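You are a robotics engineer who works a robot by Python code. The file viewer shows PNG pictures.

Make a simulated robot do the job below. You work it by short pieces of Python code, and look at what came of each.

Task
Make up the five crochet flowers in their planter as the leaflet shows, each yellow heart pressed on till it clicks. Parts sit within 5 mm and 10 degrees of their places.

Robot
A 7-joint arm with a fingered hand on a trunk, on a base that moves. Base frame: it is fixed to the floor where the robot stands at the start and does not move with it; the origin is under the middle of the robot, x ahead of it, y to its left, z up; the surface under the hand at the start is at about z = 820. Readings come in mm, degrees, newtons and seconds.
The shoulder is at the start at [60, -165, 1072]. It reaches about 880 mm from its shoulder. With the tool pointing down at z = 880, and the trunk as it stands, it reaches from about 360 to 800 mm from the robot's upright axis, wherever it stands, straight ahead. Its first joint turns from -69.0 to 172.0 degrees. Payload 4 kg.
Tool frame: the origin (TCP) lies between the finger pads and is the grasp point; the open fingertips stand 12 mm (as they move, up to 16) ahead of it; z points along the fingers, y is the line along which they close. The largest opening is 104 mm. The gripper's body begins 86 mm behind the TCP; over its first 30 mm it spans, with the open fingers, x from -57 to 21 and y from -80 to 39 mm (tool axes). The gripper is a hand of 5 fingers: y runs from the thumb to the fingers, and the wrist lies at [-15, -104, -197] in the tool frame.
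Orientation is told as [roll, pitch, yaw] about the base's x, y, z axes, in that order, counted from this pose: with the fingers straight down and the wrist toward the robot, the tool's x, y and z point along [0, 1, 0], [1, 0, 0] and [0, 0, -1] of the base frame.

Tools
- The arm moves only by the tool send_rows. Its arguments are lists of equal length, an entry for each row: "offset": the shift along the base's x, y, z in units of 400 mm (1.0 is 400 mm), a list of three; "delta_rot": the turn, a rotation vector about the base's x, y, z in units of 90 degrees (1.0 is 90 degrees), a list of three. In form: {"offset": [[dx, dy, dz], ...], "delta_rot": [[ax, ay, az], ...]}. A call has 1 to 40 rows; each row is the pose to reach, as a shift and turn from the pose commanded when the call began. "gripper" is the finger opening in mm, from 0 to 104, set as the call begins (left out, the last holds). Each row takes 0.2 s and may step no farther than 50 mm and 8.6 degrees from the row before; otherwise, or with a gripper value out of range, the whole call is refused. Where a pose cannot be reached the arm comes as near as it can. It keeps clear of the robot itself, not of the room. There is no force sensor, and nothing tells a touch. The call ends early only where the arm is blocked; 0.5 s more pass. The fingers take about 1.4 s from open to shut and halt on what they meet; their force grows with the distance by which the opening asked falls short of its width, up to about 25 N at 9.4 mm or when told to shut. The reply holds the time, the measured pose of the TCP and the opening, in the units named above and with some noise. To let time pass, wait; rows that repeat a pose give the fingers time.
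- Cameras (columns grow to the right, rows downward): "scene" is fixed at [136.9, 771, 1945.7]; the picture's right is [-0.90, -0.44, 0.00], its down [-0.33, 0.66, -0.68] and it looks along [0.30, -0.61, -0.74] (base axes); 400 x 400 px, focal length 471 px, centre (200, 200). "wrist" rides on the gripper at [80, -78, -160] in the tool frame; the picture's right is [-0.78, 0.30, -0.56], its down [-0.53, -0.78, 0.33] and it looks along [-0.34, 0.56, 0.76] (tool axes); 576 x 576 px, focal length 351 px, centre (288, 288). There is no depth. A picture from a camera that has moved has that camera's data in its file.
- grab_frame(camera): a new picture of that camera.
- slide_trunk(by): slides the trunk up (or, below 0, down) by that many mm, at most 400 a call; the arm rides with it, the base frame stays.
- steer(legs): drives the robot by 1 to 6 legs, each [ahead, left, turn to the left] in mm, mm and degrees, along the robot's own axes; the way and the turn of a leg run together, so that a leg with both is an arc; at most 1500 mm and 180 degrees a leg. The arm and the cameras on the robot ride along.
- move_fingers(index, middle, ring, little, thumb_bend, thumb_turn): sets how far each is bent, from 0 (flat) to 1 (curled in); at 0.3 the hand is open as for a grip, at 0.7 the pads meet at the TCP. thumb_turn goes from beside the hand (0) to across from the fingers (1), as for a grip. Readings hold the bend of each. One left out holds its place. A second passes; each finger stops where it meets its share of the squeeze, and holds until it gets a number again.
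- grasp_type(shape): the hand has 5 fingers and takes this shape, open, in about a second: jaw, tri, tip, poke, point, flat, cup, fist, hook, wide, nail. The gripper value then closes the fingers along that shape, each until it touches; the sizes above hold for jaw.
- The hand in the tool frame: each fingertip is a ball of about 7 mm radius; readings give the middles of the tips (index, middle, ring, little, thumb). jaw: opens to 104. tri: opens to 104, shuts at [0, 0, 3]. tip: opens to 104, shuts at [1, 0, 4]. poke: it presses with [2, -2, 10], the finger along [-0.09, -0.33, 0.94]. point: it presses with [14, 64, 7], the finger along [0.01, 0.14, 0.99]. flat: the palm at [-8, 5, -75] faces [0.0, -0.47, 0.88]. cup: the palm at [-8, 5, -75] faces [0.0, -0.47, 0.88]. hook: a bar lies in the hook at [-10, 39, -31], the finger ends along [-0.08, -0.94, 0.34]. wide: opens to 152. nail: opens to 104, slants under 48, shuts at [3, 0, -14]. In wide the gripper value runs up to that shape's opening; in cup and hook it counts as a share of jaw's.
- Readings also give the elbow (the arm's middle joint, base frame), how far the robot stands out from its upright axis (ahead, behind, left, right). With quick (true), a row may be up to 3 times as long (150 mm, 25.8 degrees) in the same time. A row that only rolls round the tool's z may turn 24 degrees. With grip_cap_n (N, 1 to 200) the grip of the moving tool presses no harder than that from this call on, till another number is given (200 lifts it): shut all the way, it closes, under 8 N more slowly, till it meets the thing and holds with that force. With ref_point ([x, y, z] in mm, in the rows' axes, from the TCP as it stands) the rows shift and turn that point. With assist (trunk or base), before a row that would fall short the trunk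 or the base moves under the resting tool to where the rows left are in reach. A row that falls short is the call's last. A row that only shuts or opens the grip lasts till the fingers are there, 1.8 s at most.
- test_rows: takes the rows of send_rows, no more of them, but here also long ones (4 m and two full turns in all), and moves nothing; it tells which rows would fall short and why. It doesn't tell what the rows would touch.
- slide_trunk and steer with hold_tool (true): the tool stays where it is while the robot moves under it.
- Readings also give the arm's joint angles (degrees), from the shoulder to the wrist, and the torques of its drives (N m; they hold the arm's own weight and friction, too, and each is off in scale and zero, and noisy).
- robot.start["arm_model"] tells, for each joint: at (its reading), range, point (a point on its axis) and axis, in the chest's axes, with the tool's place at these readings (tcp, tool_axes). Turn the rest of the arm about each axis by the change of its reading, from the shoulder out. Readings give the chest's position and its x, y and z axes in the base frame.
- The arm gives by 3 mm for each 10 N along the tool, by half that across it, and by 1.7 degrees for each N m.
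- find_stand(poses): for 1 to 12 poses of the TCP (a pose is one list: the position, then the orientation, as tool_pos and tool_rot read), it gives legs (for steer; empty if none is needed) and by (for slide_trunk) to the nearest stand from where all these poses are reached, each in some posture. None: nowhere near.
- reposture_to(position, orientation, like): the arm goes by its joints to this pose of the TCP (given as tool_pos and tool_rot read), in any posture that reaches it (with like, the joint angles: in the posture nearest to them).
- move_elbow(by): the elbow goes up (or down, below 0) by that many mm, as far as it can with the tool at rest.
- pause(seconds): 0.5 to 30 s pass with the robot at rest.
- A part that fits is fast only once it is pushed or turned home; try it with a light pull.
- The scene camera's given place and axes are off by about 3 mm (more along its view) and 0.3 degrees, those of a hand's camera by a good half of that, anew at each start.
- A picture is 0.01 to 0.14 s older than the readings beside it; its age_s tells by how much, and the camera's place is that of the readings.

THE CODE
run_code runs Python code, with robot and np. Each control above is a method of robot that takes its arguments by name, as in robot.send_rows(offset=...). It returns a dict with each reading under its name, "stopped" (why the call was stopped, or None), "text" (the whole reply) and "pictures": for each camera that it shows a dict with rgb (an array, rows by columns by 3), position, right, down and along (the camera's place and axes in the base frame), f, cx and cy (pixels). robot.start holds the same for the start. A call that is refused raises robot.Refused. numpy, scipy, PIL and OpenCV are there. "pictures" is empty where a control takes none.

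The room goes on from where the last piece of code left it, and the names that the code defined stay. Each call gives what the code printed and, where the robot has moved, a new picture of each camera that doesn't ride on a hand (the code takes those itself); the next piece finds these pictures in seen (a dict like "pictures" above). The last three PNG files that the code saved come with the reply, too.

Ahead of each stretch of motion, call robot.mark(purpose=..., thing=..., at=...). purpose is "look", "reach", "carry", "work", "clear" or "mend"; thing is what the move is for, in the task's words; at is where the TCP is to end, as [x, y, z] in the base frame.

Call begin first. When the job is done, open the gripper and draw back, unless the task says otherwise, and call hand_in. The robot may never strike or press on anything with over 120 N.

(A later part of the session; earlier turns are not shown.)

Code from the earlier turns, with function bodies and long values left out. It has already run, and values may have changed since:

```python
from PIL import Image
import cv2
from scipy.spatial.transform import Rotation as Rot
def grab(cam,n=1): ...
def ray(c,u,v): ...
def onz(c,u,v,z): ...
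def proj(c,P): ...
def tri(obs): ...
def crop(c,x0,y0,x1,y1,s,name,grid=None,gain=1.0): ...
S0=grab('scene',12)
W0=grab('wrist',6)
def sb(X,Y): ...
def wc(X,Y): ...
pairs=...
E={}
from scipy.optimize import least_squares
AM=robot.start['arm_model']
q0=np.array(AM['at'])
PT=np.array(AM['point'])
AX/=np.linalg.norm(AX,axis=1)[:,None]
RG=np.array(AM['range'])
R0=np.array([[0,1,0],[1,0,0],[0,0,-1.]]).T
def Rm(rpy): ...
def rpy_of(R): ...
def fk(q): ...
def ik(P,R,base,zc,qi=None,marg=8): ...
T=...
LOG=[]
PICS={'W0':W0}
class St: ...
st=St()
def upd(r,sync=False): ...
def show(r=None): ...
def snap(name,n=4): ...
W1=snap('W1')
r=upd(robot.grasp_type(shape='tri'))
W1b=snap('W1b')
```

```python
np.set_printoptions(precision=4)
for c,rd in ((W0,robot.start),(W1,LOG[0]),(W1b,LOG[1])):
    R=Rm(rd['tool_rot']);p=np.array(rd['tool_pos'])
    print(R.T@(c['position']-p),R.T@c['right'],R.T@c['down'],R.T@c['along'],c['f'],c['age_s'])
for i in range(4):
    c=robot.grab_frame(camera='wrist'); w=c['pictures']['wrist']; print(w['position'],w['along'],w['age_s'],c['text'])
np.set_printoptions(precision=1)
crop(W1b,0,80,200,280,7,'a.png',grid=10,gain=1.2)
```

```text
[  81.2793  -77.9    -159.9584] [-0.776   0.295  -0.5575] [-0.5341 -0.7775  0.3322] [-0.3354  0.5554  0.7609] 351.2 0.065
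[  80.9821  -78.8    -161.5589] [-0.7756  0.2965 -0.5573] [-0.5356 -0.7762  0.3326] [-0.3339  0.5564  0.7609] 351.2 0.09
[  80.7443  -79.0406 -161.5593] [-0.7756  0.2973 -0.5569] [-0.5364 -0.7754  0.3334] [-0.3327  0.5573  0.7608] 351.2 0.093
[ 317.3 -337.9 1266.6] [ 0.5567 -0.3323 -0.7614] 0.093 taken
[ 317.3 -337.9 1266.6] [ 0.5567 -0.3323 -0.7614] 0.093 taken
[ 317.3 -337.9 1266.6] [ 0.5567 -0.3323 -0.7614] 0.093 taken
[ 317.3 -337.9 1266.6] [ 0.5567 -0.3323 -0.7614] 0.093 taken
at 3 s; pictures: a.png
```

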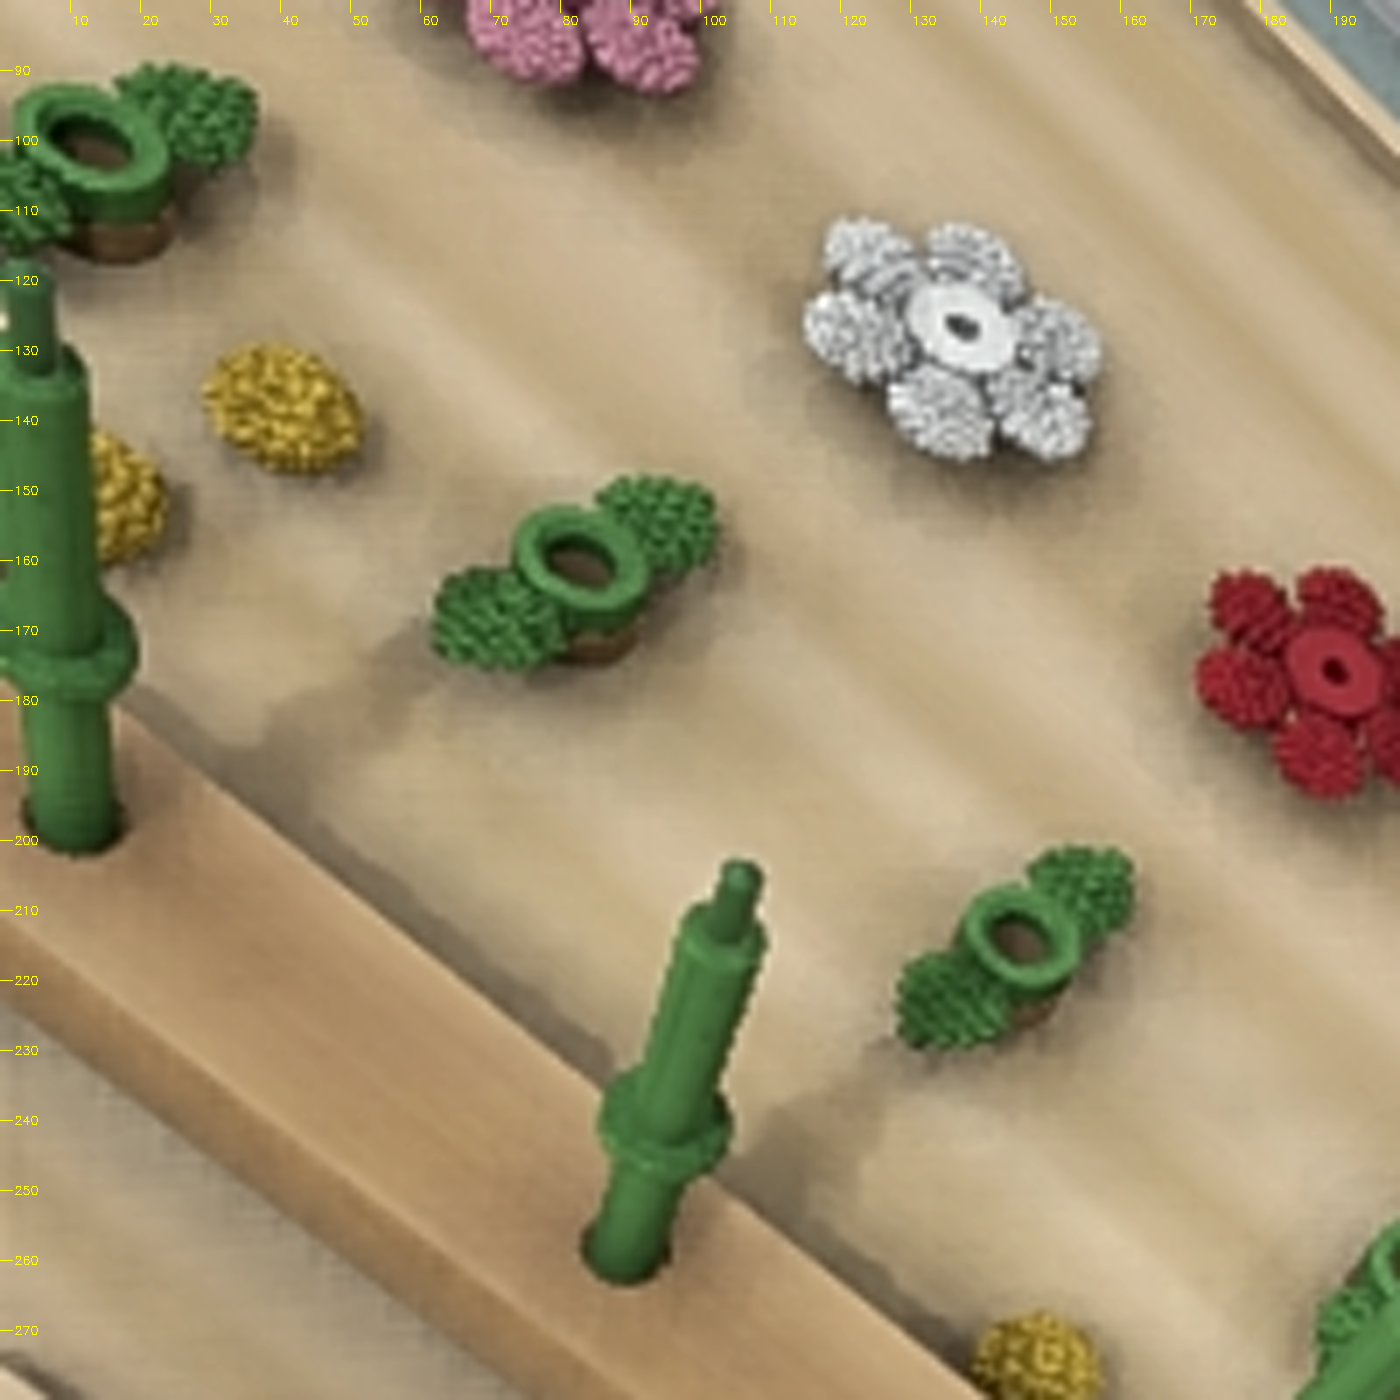

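```python
from scipy.spatial.transform import Slerp
def plan(wps,v=36.,w=7.0,blend=25.,acc=14.,vend=None):
    """wps: list of (pos, R or yaw or None). smooth path from the commanded pose; v mm a row, w deg a row"""
    P=[st.cp.copy()];Rs=[st.cR.copy()]
    for p,R in wps:
        if R is None: R=Rs[-1]
        elif np.isscalar(R): R=Rm([0,0,R])
        P.append(np.array(p,float));Rs.append(np.array(R))
    P=np.array(P);rr=Rot.from_matrix(np.array(Rs))
    L=[max(np.linalg.norm(P[i+1]-P[i]),np.degrees((rr[i+1]*rr[i].inv()).magnitude())*v/w,1e-3) for i in range(len(P)-1)]
    s=np.r_[0,np.cumsum(L)];S=s[-1]
    n=max(int(S*2),20);ss=np.linspace(0,S,n)
    X=np.stack([np.interp(ss,s,P[:,k]) for k in range(3)],1)
    RV=(Slerp(s,rr)(ss)*rr[0].inv()).as_rotvec()
    Y=np.c_[X,RV];Z=Y.copy();h=int(blend/(S/(n-1)))
    if len(P)>2 and h>0:
        for i in range(n):
            k=min(h,i,n-1-i);Z[i]=Y[i-k:i+k+1].mean(0)
    a=min(acc,v);ve=vend or a
    # speed profile in rows
    fine=np.linspace(0,S,400);sp=np.minimum(v,np.minimum(np.sqrt((a*.7)**2+2*a*fine),np.sqrt((ve*.7)**2+2*ve*(S-fine))))
    tt=np.r_[0,np.cumsum(np.diff(fine)/((sp[1:]+sp[:-1])/2))];N=max(1,int(np.ceil(tt[-1])))
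    sk=np.interp(np.arange(1,N+1)*tt[-1]/N,tt,fine)
    O=np.stack([np.interp(sk,ss,Z[:,k]) for k in range(6)],1)
    return (O[:,:3]-st.cp)/400,O[:,3:]/(np.pi/2),P[-1],Rs[-1]
def go(wps,grip=None,hold=0,cap=None,test=False,quiet=False,**kw):
    off,dr,P,R=plan(wps,**kw)
    off=off.tolist();dr=dr.tolist()
    off+= [off[-1]]*hold;dr+=[dr[-1]]*hold
    if test: 
        r=robot.test_rows(offset=off,delta_rot=dr);print(len(off),r['text']);return r
    a=dict(offset=off,delta_rot=dr)
    if grip is not None:a['gripper']=grip
    if cap is not None:a['grip_cap_n']=cap
    r=upd(robot.send_rows(**a))
    if r['stopped'] or np.linalg.norm(st.pos-P)>6:
        print('!!!',r['text'])
    if r['stopped']: st.cp=st.pos.copy();st.cR=st.R.copy()
    else: st.cp=P;st.cR=R
    if not quiet: show()
    return r
def grip(g,cap=None,quiet=False):
    a=dict(offset=[[0,0,0]],delta_rot=[[0,0,0]],gripper=g)
    if cap is not None:a['grip_cap_n']=cap
    r=upd(robot.send_rows(**a))
    if not quiet: show()
    return r
st.cp=np.array([396.15,-418.45,1104.9]);st.cR=Rm([0.1,0,0])
go([([519,-87,1020],35)],test=True)
```

```text
12 every row is in reach
fingertips at the last pose, as now bent (base frame): [[561.0, -45.0, 1017.0], [572.0, -60.0, 1016.0], [527.0, -110.0, 1070.0], [532.0, -122.0, 1076.0], [470.0, -120.0, 1018.0]]
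at 3 s; pictures: scene
```

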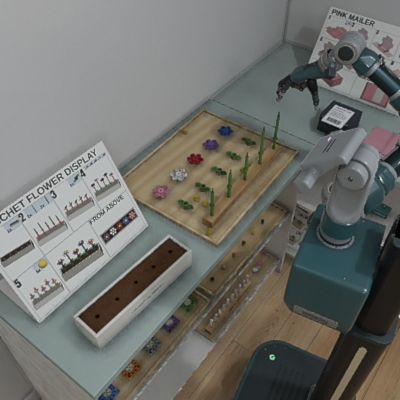

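```python
robot.mark(purpose='reach',thing='short stem',at=[519,-87,935])
go([([519,-87,1010],35)],grip=44)
A1=snap('A1')
def camchk(c):
    R=c['tR'];p=c['tp'];print('cam in tool',(R.T@(c['position']-p)).round(2),(R.T@c['along']).round(4),'cam in cmd',(c['cR'].T@(c['position']-c['cp'])).round(2),(c['cR'].T@c['along']).round(4))
np.set_printoptions(precision=4);camchk(A1);np.set_printoptions(precision=2)
crop(A1,0,0,576,576,2,'a.png',grid=50,gain=1.2)
```

```text
t 6.1 pos [516.9, -86.5, 1009.2] rot [0.1, -0.1, 34.9] w 44.9 stopped None 
  q [68.6, 62.2, -33.7, 131.8, 88.2, -92.2, 28.8] elbow [329.9, -395.5, 1025.1] chest [110.6, 62.1, 1070.0] 
  tips [[8.8, 28.5, 4.5], [-8.3, 28.9, 3.1], [-25.3, -7.1, -55.6], [-35.5, -8.0, -61.2], [0.2, -30.7, 2.5]] 
  tq [10.98, 3.51, 5.4, -1.16, -0.33, 0.59, 0.02]
cam in tool [  81.06  -77.24 -161.39] [-0.3365  0.5553  0.7606] cam in cmd [  82.53  -78.82 -160.6 ] [-0.3361  0.5561  0.7602]
at 6 s; pictures: scene, a.png
```

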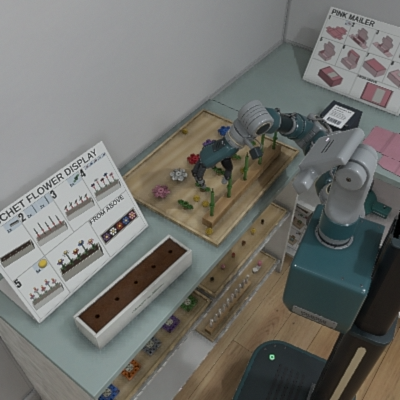

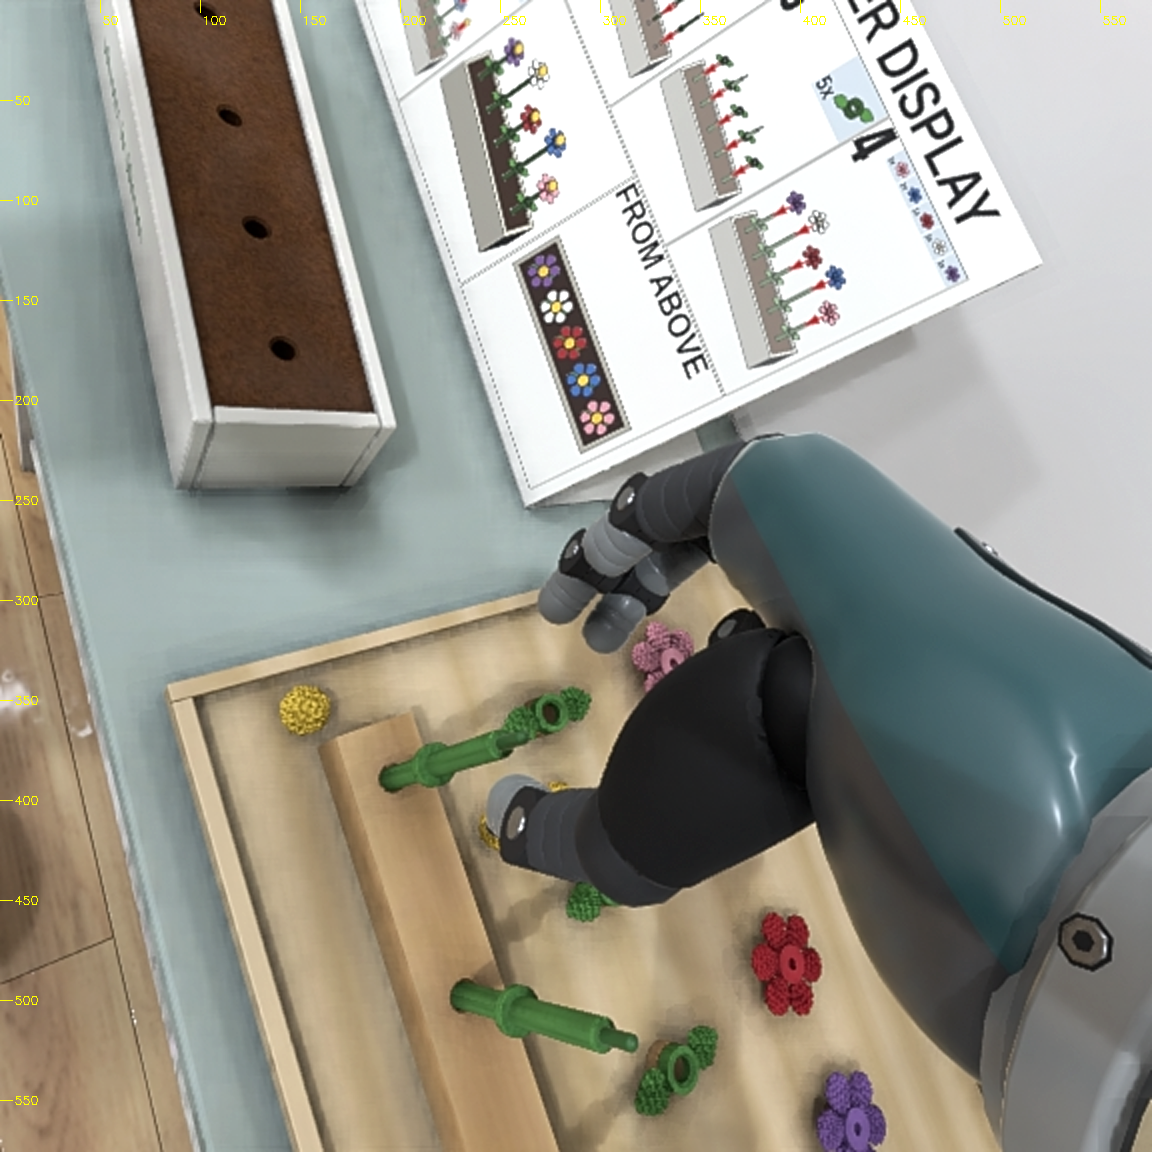

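```python
def rotcrop(c,x0,y0,x1,y1,s,ang,name,gain=1.0):
    im=cv2.resize(c['rgb'][y0:y1,x0:x1],None,fx=s,fy=s,interpolation=cv2.INTER_LANCZOS4)
    Image.fromarray(np.clip(im*gain,0,255).astype(np.uint8)).rotate(ang,expand=True,resample=Image.BICUBIC).save(name)
rotcrop(A1,210,10,330,235,6,70,'a.png')
rotcrop(A1,300,0,490,200,5,70,'b.png')
crop(A1,120,290,340,560,5,'c.png',grid=10,gain=1.2)
```

```text
at 6 s; pictures: a.png, b.png, c.png
```

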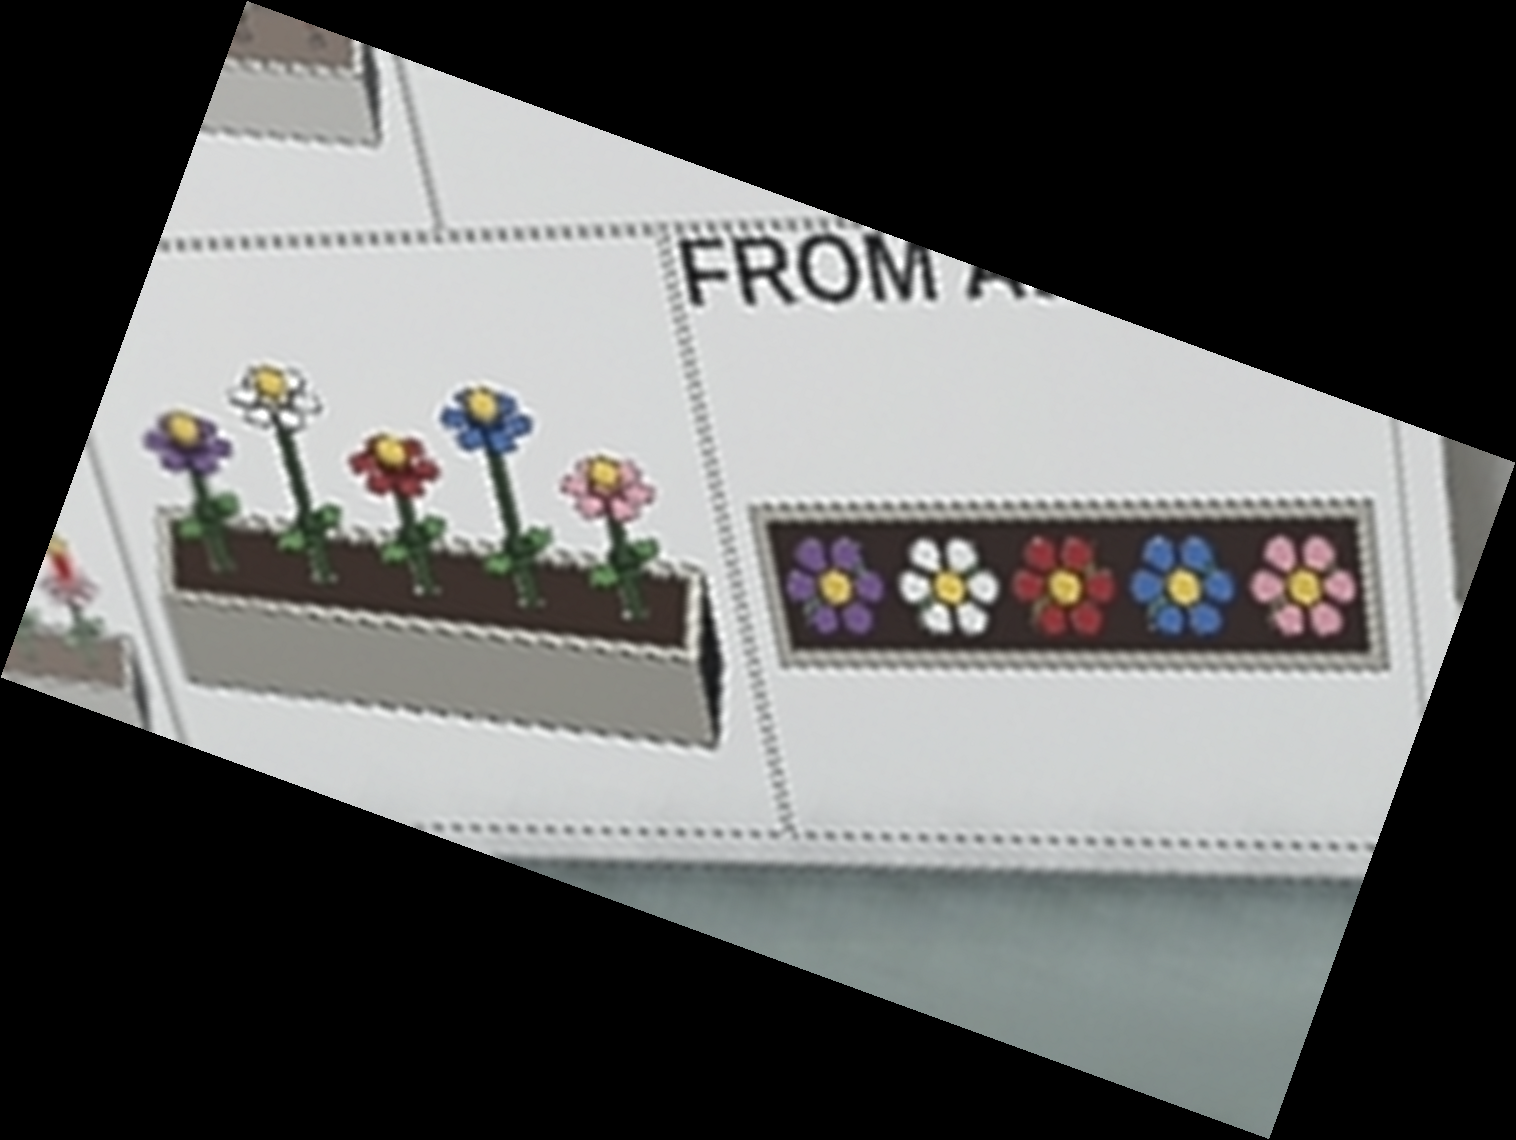

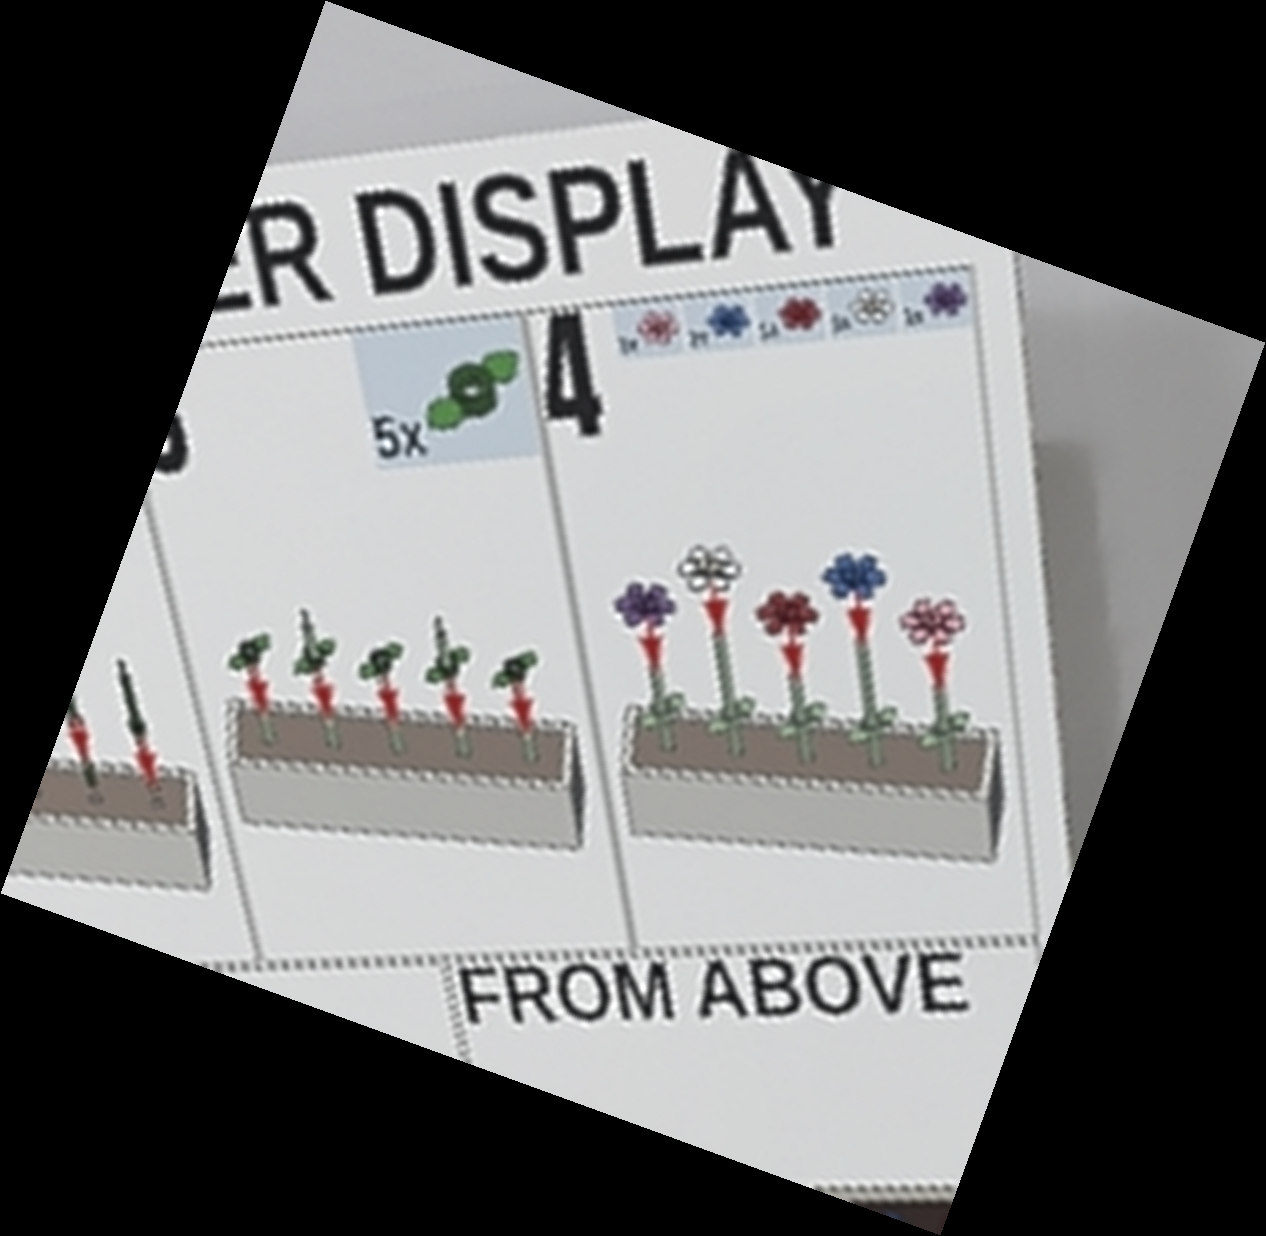

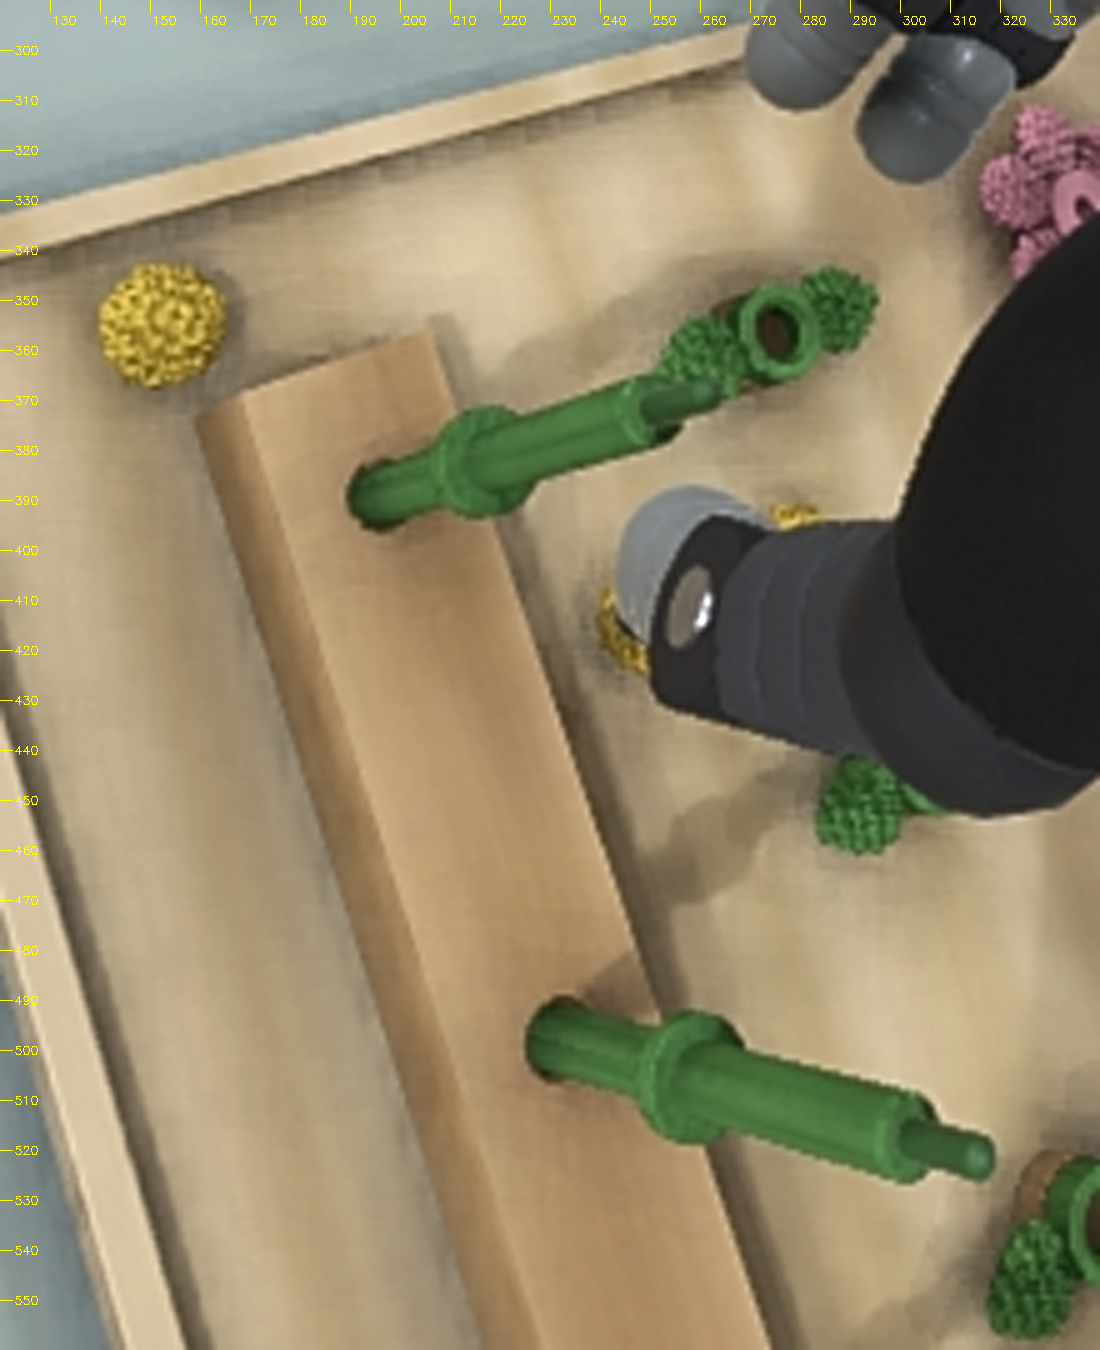

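```python
from scipy.ndimage import map_coordinates,gaussian_filter
def ortho(c,cx,cy,z,half,s,gain=1.2,grid=None,hy=None):
    hy=hy or half
    n=int(2*half*s);m=int(2*hy*s)
    i,j=np.mgrid[0:n,0:m]
    P=np.stack([cx+half-(i+.5)/s,cy+hy-(j+.5)/s,np.full(i.shape,z,float)],-1)
    uv=(proj(c,P)-.5).astype(np.float32)
    im=cv2.remap(c['rgb'],uv[...,0],uv[...,1],cv2.INTER_CUBIC)
    im=np.clip(im*gain,0,255).astype(np.uint8)
    if grid:
        for x in np.arange(np.ceil((cx-half)/grid)*grid,cx+half,grid):
            I=int((cx+half-x)*s);cv2.line(im,(0,I),(8,I),(255,255,0),1);cv2.putText(im,'%d'%x,(9,I+4),0,0.35,(255,255,0),1)
        for y in np.arange(np.ceil((cy-hy)/grid)*grid,cy+hy,grid):
            J=int((cy+hy-y)*s);cv2.line(im,(J,0),(J,8),(255,255,0),1);cv2.putText(im,'%d'%y,(J-12,20),0,0.35,(255,255,0),1)
    return im
def save(ims,name,cols=None):
    if isinstance(ims,np.ndarray): Image.fromarray(ims).save(name);return
    cols=cols or len(ims);h=max(i.shape[0] for i in ims);w=max(i.shape[1] for i in ims)
    rows=-(-len(ims)//cols);o=np.zeros((rows*h,cols*w,3),np.uint8)
    for k,i in enumerate(ims): o[k//cols*h:k//cols*h+i.shape[0],k%cols*w:k%cols*w+i.shape[1]]=i
    Image.fromarray(o).save(name)
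save([ortho(c,640,-290,845,150,2.4,grid=20,hy=280) for c in (W1b,A1)],'a.png',1)
save([ortho(c,590,220,885,90,3.5,grid=20,hy=190) for c in (S0,A1)],'b.png',1)
```

```text
at 6 s; pictures: a.png, b.png
```

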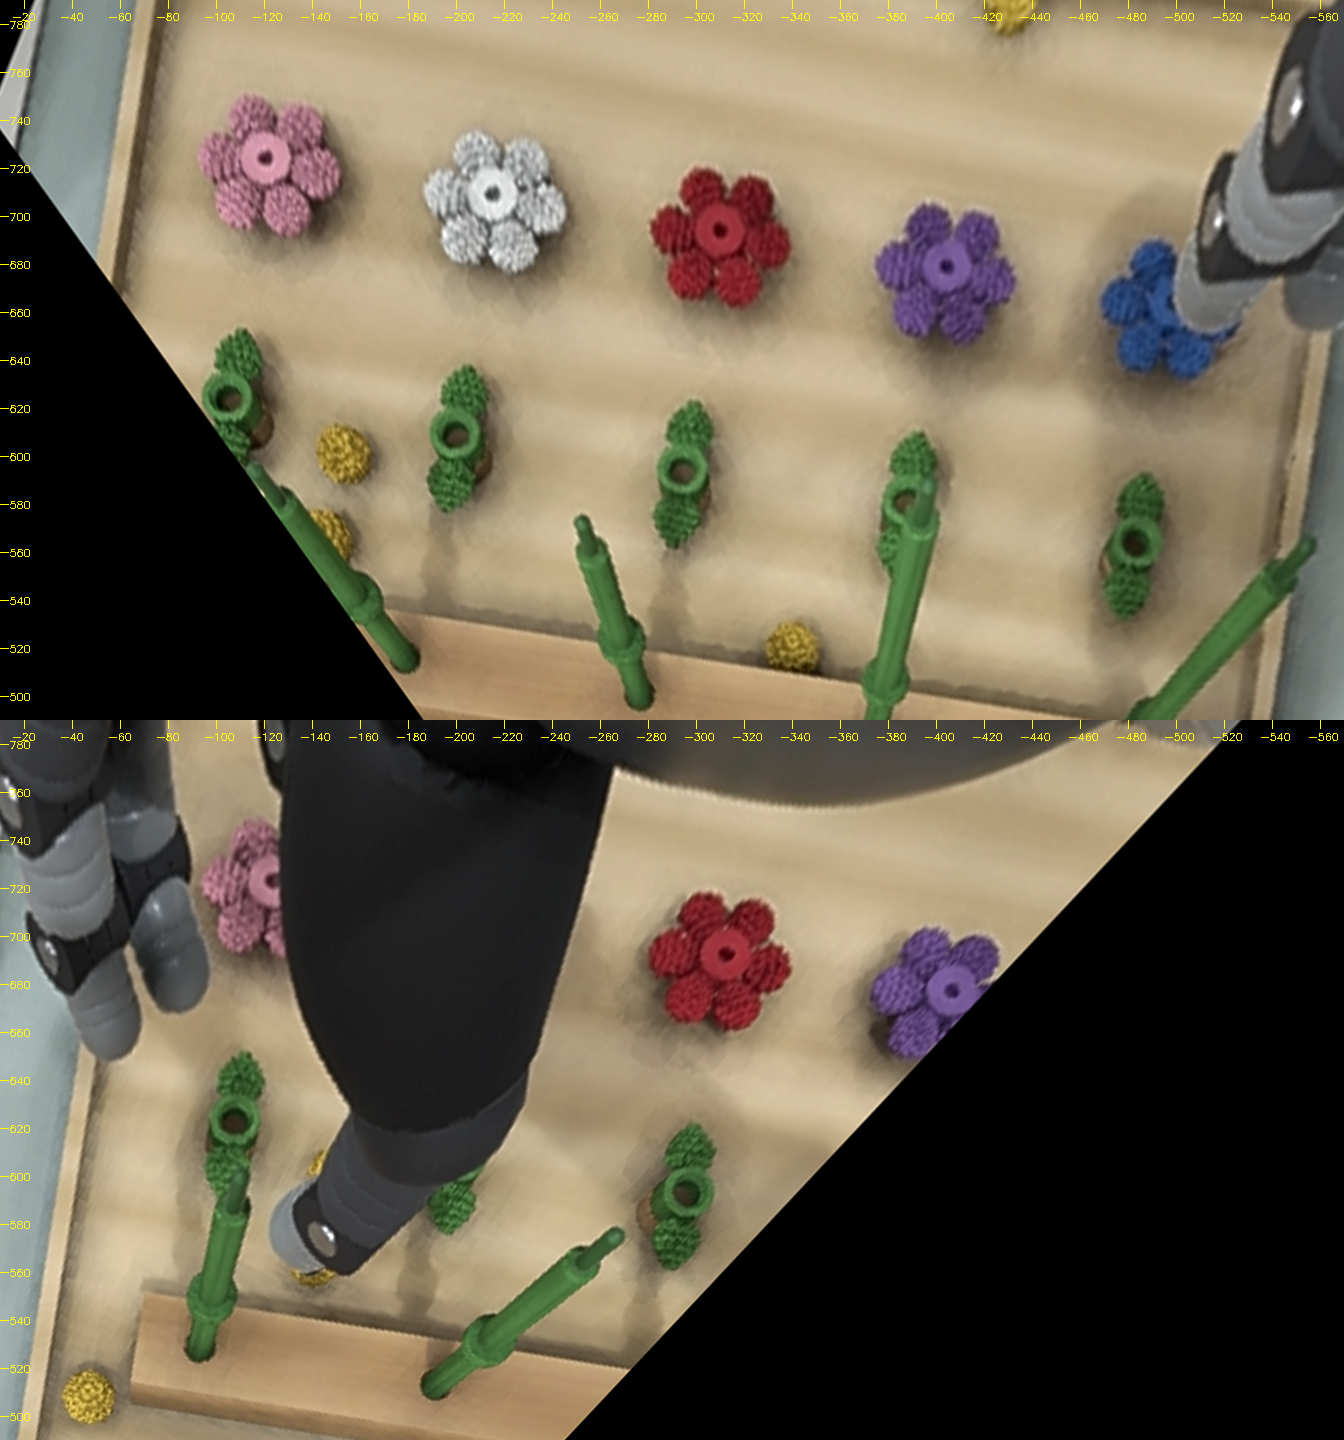

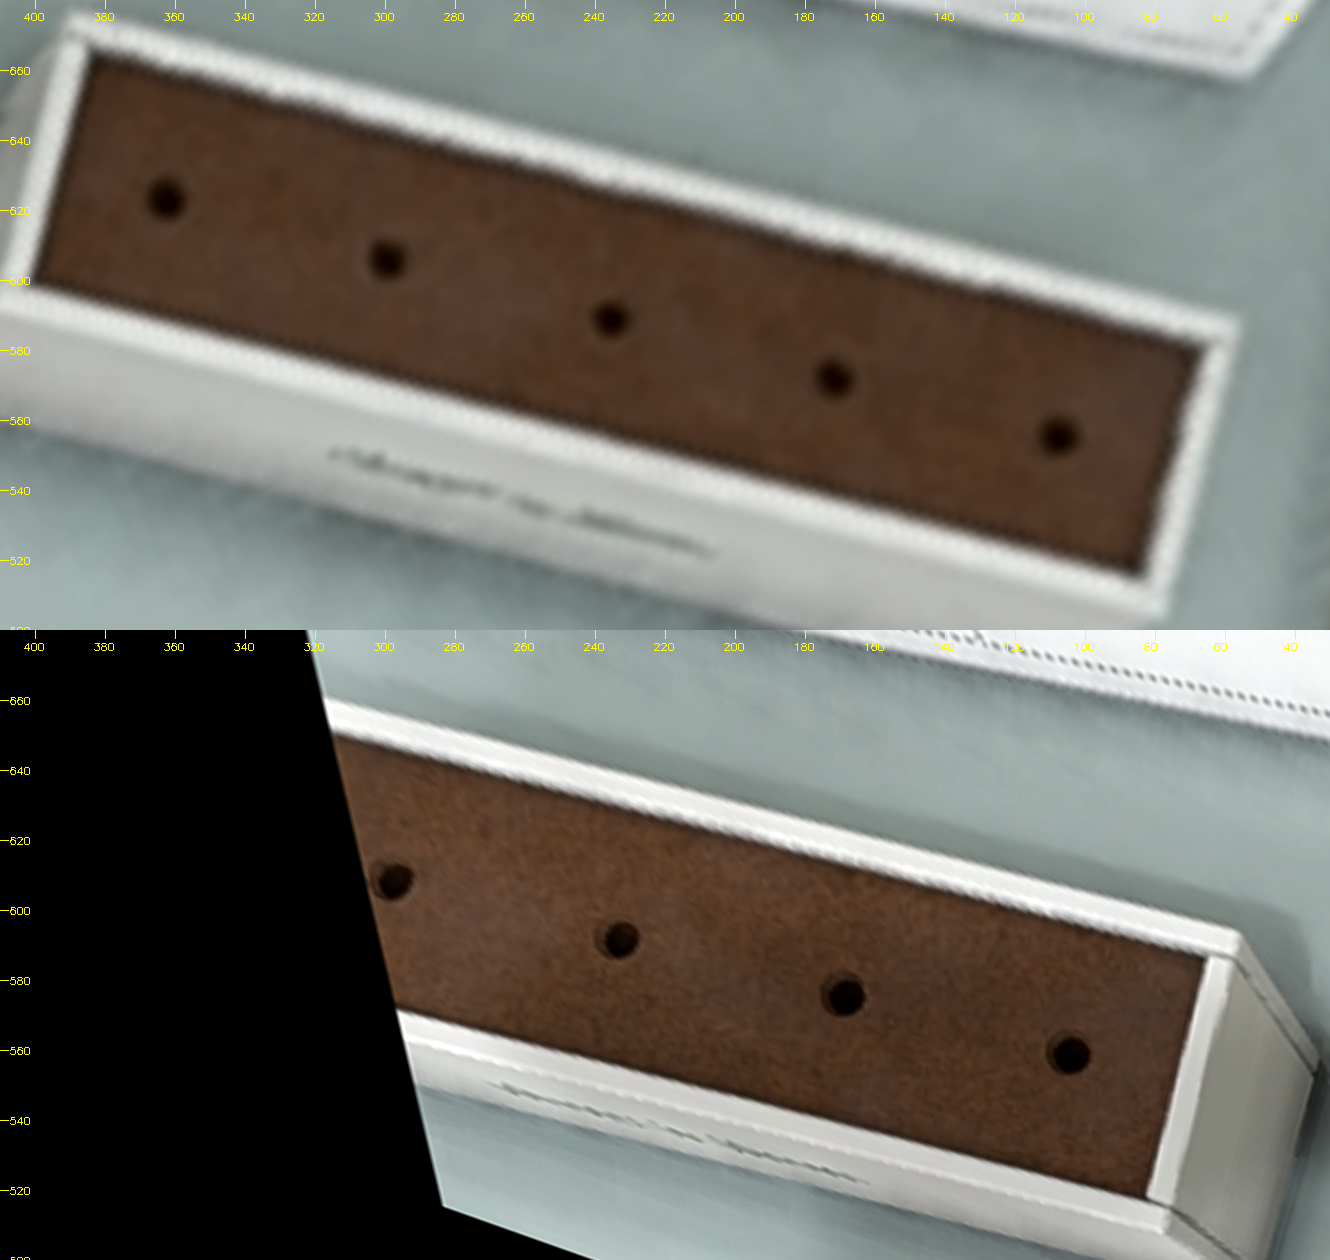

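```python
def samp(img,uv): return map_coordinates(img,[uv[...,1]-.5,uv[...,0]-.5],order=3,mode='nearest',prefilter=True)
def chan(c,w=(1/3,1/3,1/3)): return c['rgb'].astype(float)@np.array(w)
def fitcirc(c,P0,r0,sign,w=(1/3,1/3,1/3),srch=2.0,angs=None,fixr=False,it=3,nrm=None):
    """sign +1: brighter outside"""
    img=chan(c,w);P=np.array(P0,float);r=r0
    a=np.radians(np.arange(0,360,10) if angs is None else np.array(angs))
    d=np.stack([np.cos(a),np.sin(a),0*a],1)
    for k in range(it):
        t=np.linspace(-srch,srch,41)
        X=P+d[:,None,:]*(r+t)[None,:,None]
        I=samp(img,proj(c,X));g=sign*np.gradient(gaussian_filter(I,(0,1.5),mode='nearest'),axis=1)
        j=g.argmax(1);wt=g.max(1).clip(0);wt=np.minimum(wt/np.median(wt+1e-9),1)*((j>0)&(j<40))
        E_=P+d*(r+t[j])[:,None]
        f=lambda p: wt*(np.hypot(E_[:,0]-p[0],E_[:,1]-p[1])-(r0 if fixr else p[2]))
        s=least_squares(f,[P[0],P[1],r],loss='cauchy',f_scale=0.25);P[:2]=s.x[:2];r=r0 if fixr else s.x[2]
        srch=max(srch*.7,1.0)
    return P,r,np.median(np.abs(s.fun))
def darkspot(c,P0,half=8,w=(1/3,1/3,1/3),sig=2.):
    s=4;im=ortho(c,P0[0],P0[1],P0[2],half,s,1.0).astype(float)@np.array(w)
    g=gaussian_filter(im,sig*s,mode='nearest')-gaussian_filter(im,2*sig*s,mode='nearest');i,j=np.unravel_index(g.argmin(),g.shape)
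    return np.array([P0[0]+half-(i+.5)/s,P0[1]+half-(j+.5)/s,P0[2]])
G=dict(L1=[623,-106],L2=[608,-200],L3=[593,-295],L4=[579,-388],L5=[563,-483],pink=[724,-121],white=[709,-215],red=[694,-310],purple=[679,-405],blue=[663,-498])
OBS={}
ims=[]
for nm,c,ks in (('W0',W0,'L2 L3 L4 pink white red purple blue'),('W1b',W1b,'L1 L2 L3 L5 pink white red purple'),('A1',A1,'L1 L3 red purple')):
    for k in ks.split():
        P=darkspot(c,G[k]+[847],sig=3.5 if k[0]=='L' else 2)
        P,r,e=fitcirc(c,P,6 if k[0]=='L' else 2.8,+1,w=(0,1,0) if k[0]=='L' else (1/3,1/3,1/3),srch=1.5)
        OBS[(nm,k)]=proj(c,P);print(nm,k,P,round(r,2),round(e,2))
        im=ortho(c,P[0],P[1],847,14,7);cv2.circle(im,(98,98),int(r*7),(255,255,0),1);ims.append(im)
save(ims,'a.png',7)
for k in G:
    o=[(PICS[n],*uv) for (n,kk),uv in OBS.items() if kk==k]
    if len(o)>1: print(k,*tri(o))
```

```text
W0 L2 [ 606.89 -201.11  847.  ] 5.5 0.13
W0 L3 [ 591.9  -294.84  847.  ] 5.6 0.1
W0 L4 [ 578.88 -387.78  847.  ] 5.56 0.16
W0 pink [ 721.56 -122.72  847.  ] 2.68 0.14
W0 white [ 706.42 -216.55  847.  ] 2.88 0.17
W0 red [ 691.48 -310.2   847.  ] 2.61 0.19
W0 purple [ 676.31 -404.27  847.  ] 2.77 0.09
W0 blue [ 661.52 -498.11  847.  ] 2.79 0.15
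W1b L1 [ 622.32 -106.45  847.  ] 5.61 0.15
W1b L2 [ 607.28 -200.51  847.  ] 5.66 0.21
W1b L3 [ 592.19 -294.59  847.  ] 5.76 0.21
W1b L5 [ 562.46 -482.64  847.  ] 5.73 0.15
W1b pink [ 722.27 -121.69  847.  ] 2.99 0.18
W1b white [ 707.25 -215.88  847.  ] 3.12 0.16
W1b red [ 692.05 -310.32  847.  ] 2.92 0.15
W1b purple [ 677.21 -404.29  847.  ] 2.82 0.1
A1 L1 [ 621.29 -107.62  847.  ] 5.73 0.22
A1 L3 [ 591.6  -294.75  847.  ] 5.6 0.13
A1 red [ 690.61 -311.09  847.  ] 3.07 0.13
A1 purple [ 675.42 -404.56  847.  ] 3.06 0.1
L1 [ 620.65 -107.46  848.63] [array([-0.21,  0.27]), array([ 0.3 , -0.14])]
L2 [ 608.94 -199.9   844.73] [array([-0.13, -0.02]), array([0.15, 0.03])]
L3 [ 591.8  -294.74  847.08] [array([-0.09, -0.05]), array([-0.03,  0.23]), array([ 0.17, -0.15])]
pink [ 726.17 -119.91  843.12] [array([-0.2 , -0.08]), array([0.23, 0.07])]
white [ 710.7  -214.88  843.36] [array([-0.04, -0.01]), array([0.06, 0.01])]
red [ 690.26 -310.44  848.11] [array([ 0.01, -0.02]), array([-0.22,  0.34]), array([ 0.33, -0.21])]
purple [ 675.64 -404.2   847.67] [array([-0.02, -0.05]), array([-0.23,  0.44]), array([ 0.43, -0.3 ])]
at 6 s; pictures: a.png
```

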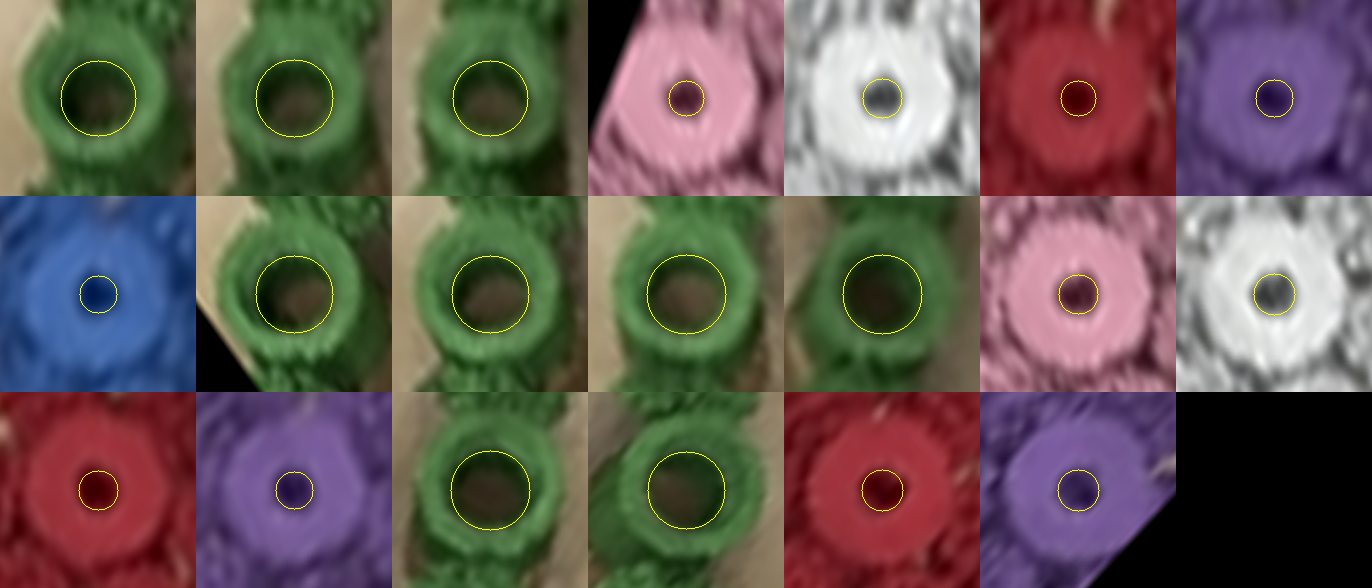

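```python
GRN=(-.8,1,-.2)
def sil_edges(c,B,T,r,ts,w=GRN,srch=2.5,sign=1):
    """edge rays of a cylinder from B towards T (ts in mm along it); inside is brighter for sign=1"""
    img=chan(c,w);ax=(T-B)/np.linalg.norm(T-B);out=[]
    for t in ts:
        C=B+ax*t;v=C-c['position'];n=np.cross(ax,v);n/=np.linalg.norm(n)
        for sd in(-1,1):
            tt=np.linspace(-srch,srch,51);X=C+sd*n*(r+tt)[:,None];uv=proj(c,X)
            if uv.min()<1 or uv.max()>575: continue
            I=map_coordinates(img,[uv[:,1]-.5,uv[:,0]-.5],order=1);g=-sign*np.gradient(gaussian_filter(I,3,mode='nearest'));j=g.argmax()
            if 0<j<50: out.append((c['position'],ray(c,*uv[j]),sd,g[j],uv[j],t))
    return out
def line_res(ed,B,T,r):
    ax=(T-B)/np.linalg.norm(T-B);o=[]
    for p,d,sd,g,uv,t in ed:
        n=np.cross(ax,d);n/=np.linalg.norm(n);o.append(sd*((p-B)@n)-r)
    return np.array(o)
def side(c,P,z0,z1,half=14,s=7,gain=1.3):
    v=np.array(P[:2])-c['position'][:2];v/=np.linalg.norm(v);n=np.array([v[1],-v[0]])
    i,j=np.mgrid[0:int((z1-z0)*s),0:int(2*half*s)]
    X=np.stack([P[0]+n[0]*((j+.5)/s-half),P[1]+n[1]*((j+.5)/s-half),z1-(i+.5)/s],-1)
    uv=(proj(c,X)-.5).astype(np.float32);im=np.clip(cv2.remap(c['rgb'],uv[...,0],uv[...,1],cv2.INTER_CUBIC)*gain,0,255).astype(np.uint8)
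    for z in np.arange(np.ceil(z0/10)*10,z1,10):
        I=int((z1-z)*s);cv2.line(im,(0,I),(10,I),(255,255,0),1);cv2.putText(im,'%d'%z,(11,I+4),0,0.35,(255,255,0),1)
    J=int(half*s);im[::6,J]=(255,0,0)
    return im
P2,_=tri([(W0,70/4,20/4),(A1,120+978/5,290+1157/5),(W1b,28/7,80+275/7)]);print(P2,_)
P2b,_=tri([(W0,84/4,402/4),(A1,120+560/5,290+1040/5),(W1b,75/7,80+822/7)]);print(P2b,_)
B=np.array([P2b[0],P2b[1],855.]);T=np.array([P2[0],P2[1],975.])
for it in range(3):
    ed=sum([sil_edges(c,B,T,5,np.r_[8:24:2,52:100:2]) for c in (W0,W1b,A1)],[])
    s=least_squares(lambda p:line_res(ed,np.r_[p[:2],855],np.r_[p[2:4],975],p[4]),np.r_[B[:2],T[:2],5],loss='cauchy',f_scale=.3)
    B[:2]=s.x[:2];T[:2]=s.x[2:4];print(s.x,np.median(abs(s.fun)))
print(onz(A1,120+380/5,290+495/5,P2b[2]),onz(A1,120+703/5,290+392/5,P2[2]))
s1g=onz(A1,120+380/5,290+495/5,P2b[2])
save([side(c,(B+T)/2,835,995) for c in (W0,W1b,A1)]+[side(A1,s1g,835,995)],'a.png')
```

```text
[ 507.79 -185.15  976.28] [array([-0.47,  0.21]), array([ 1.13, -0.42]), array([-0.19,  0.36])]
[ 507.82 -185.54  861.55] [array([-0.43,  0.17]), array([0.27, 0.  ]), array([ 0.23, -0.09])]
[ 507.88 -185.39  507.48 -185.59    4.78] 0.17242933603990274
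[ 507.88 -185.41  507.49 -185.56    4.78] 0.17645372741205367
[ 507.89 -185.4   507.47 -185.57    4.79] 0.1766121056941592
[522.26 -91.66 861.55] [521.7  -91.54 976.28]
at 6 s; pictures: a.png
```

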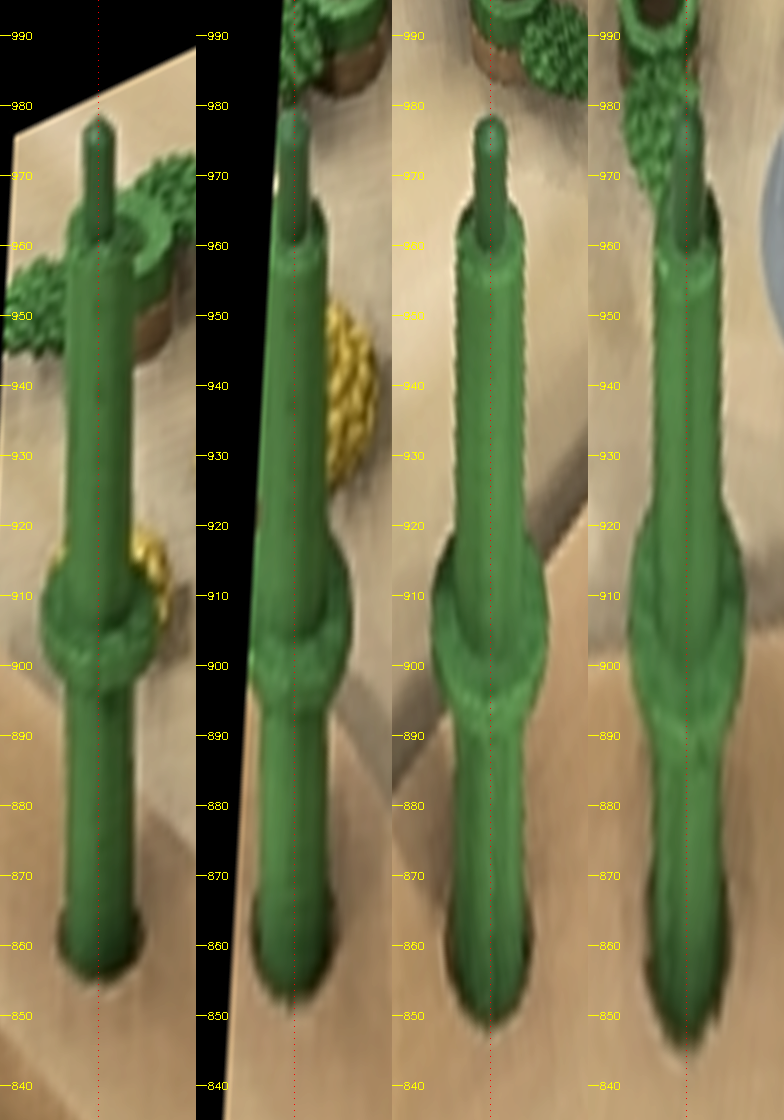

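```python
CAMT=np.array([81.,-78.,-161.])
def camR(c): return np.stack([c['right'],c['down'],c['along']],1)
RC=np.mean([c['tR'].T@camR(c) for c in (W1,W1b,A1)]+[Rm(robot.start['tool_rot']).T@camR(W0)],0)
u_,_,v_=np.linalg.svd(RC);RC=u_@v_
def tool_of(c):
    R=camR(c)@RC.T;return c['position']-R@CAMT,R
def info(c):
    p,R=tool_of(c);print('cam-TCP',p,rpy_of(R),'read',c['tp'],'cmd',c['cp'],'cmd-cam',c['cp']-p);return c['cp']-p
d=info(A1)
tgt=np.array([522.2,-91.6,940])+d
go([(tgt+[0,0,45],35),(tgt,35)],v=25,blend=10)
A2=snap('A2');info(A2)
def tips_on(c,im,x0,y0,s):
    p,R=tool_of(c)
    for t in np.array(c['rd']['fingertips'])[[0,1,4]].tolist()+[[0,0,0]]:
        uv=proj(c,p+R@t);rad=7*c['f']/np.linalg.norm(p+R@t-c['position']) if any(t) else 1
        cv2.circle(im,(int((uv[0]-x0)*s),int((uv[1]-y0)*s)),int(rad*s),(255,0,0),1)
im=crop(A2,160,260,360,460,6,'a.png',grid=10,gain=1.3);tips_on(A2,im,160,260,6);save(im,'a.png')
crop(A2,0,0,576,576,2,'b.png',grid=50,gain=1.1)
```

```text
cam-TCP [ 517.54  -86.41 1009.67] [ 0.   -0.07 34.84] read [ 516.9  -86.5 1009.2] cmd [ 519.  -87. 1010.] cmd-cam [ 1.46 -0.59  0.33]
t 7.3 pos [521.3, -93.6, 939.2] rot [0.0, -0.1, 34.9] w 44.9 stopped None 
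  q [55.2, 68.1, -35.6, 135.1, 80.1, -80.6, 25.3] elbow [290.2, -410.2, 1007.0] chest [110.4, 61.9, 1070.0] 
  tips [[8.8, 28.5, 4.5], [-8.3, 28.9, 3.1], [-25.3, -7.1, -55.6], [-35.5, -8.0, -61.2], [0.2, -30.7, 2.5]] 
  tq [9.36, 5.44, 5.68, -0.03, -0.4, 0.75, 0.06]
cam-TCP [524.41 -93.49 939.16] [ 0.01 -0.05 34.85] read [521.3 -93.6 939.2] cmd [523.66 -92.19 940.33] cmd-cam [-0.75  1.3   1.16]
at 7 s; pictures: scene, a.png, b.png
```

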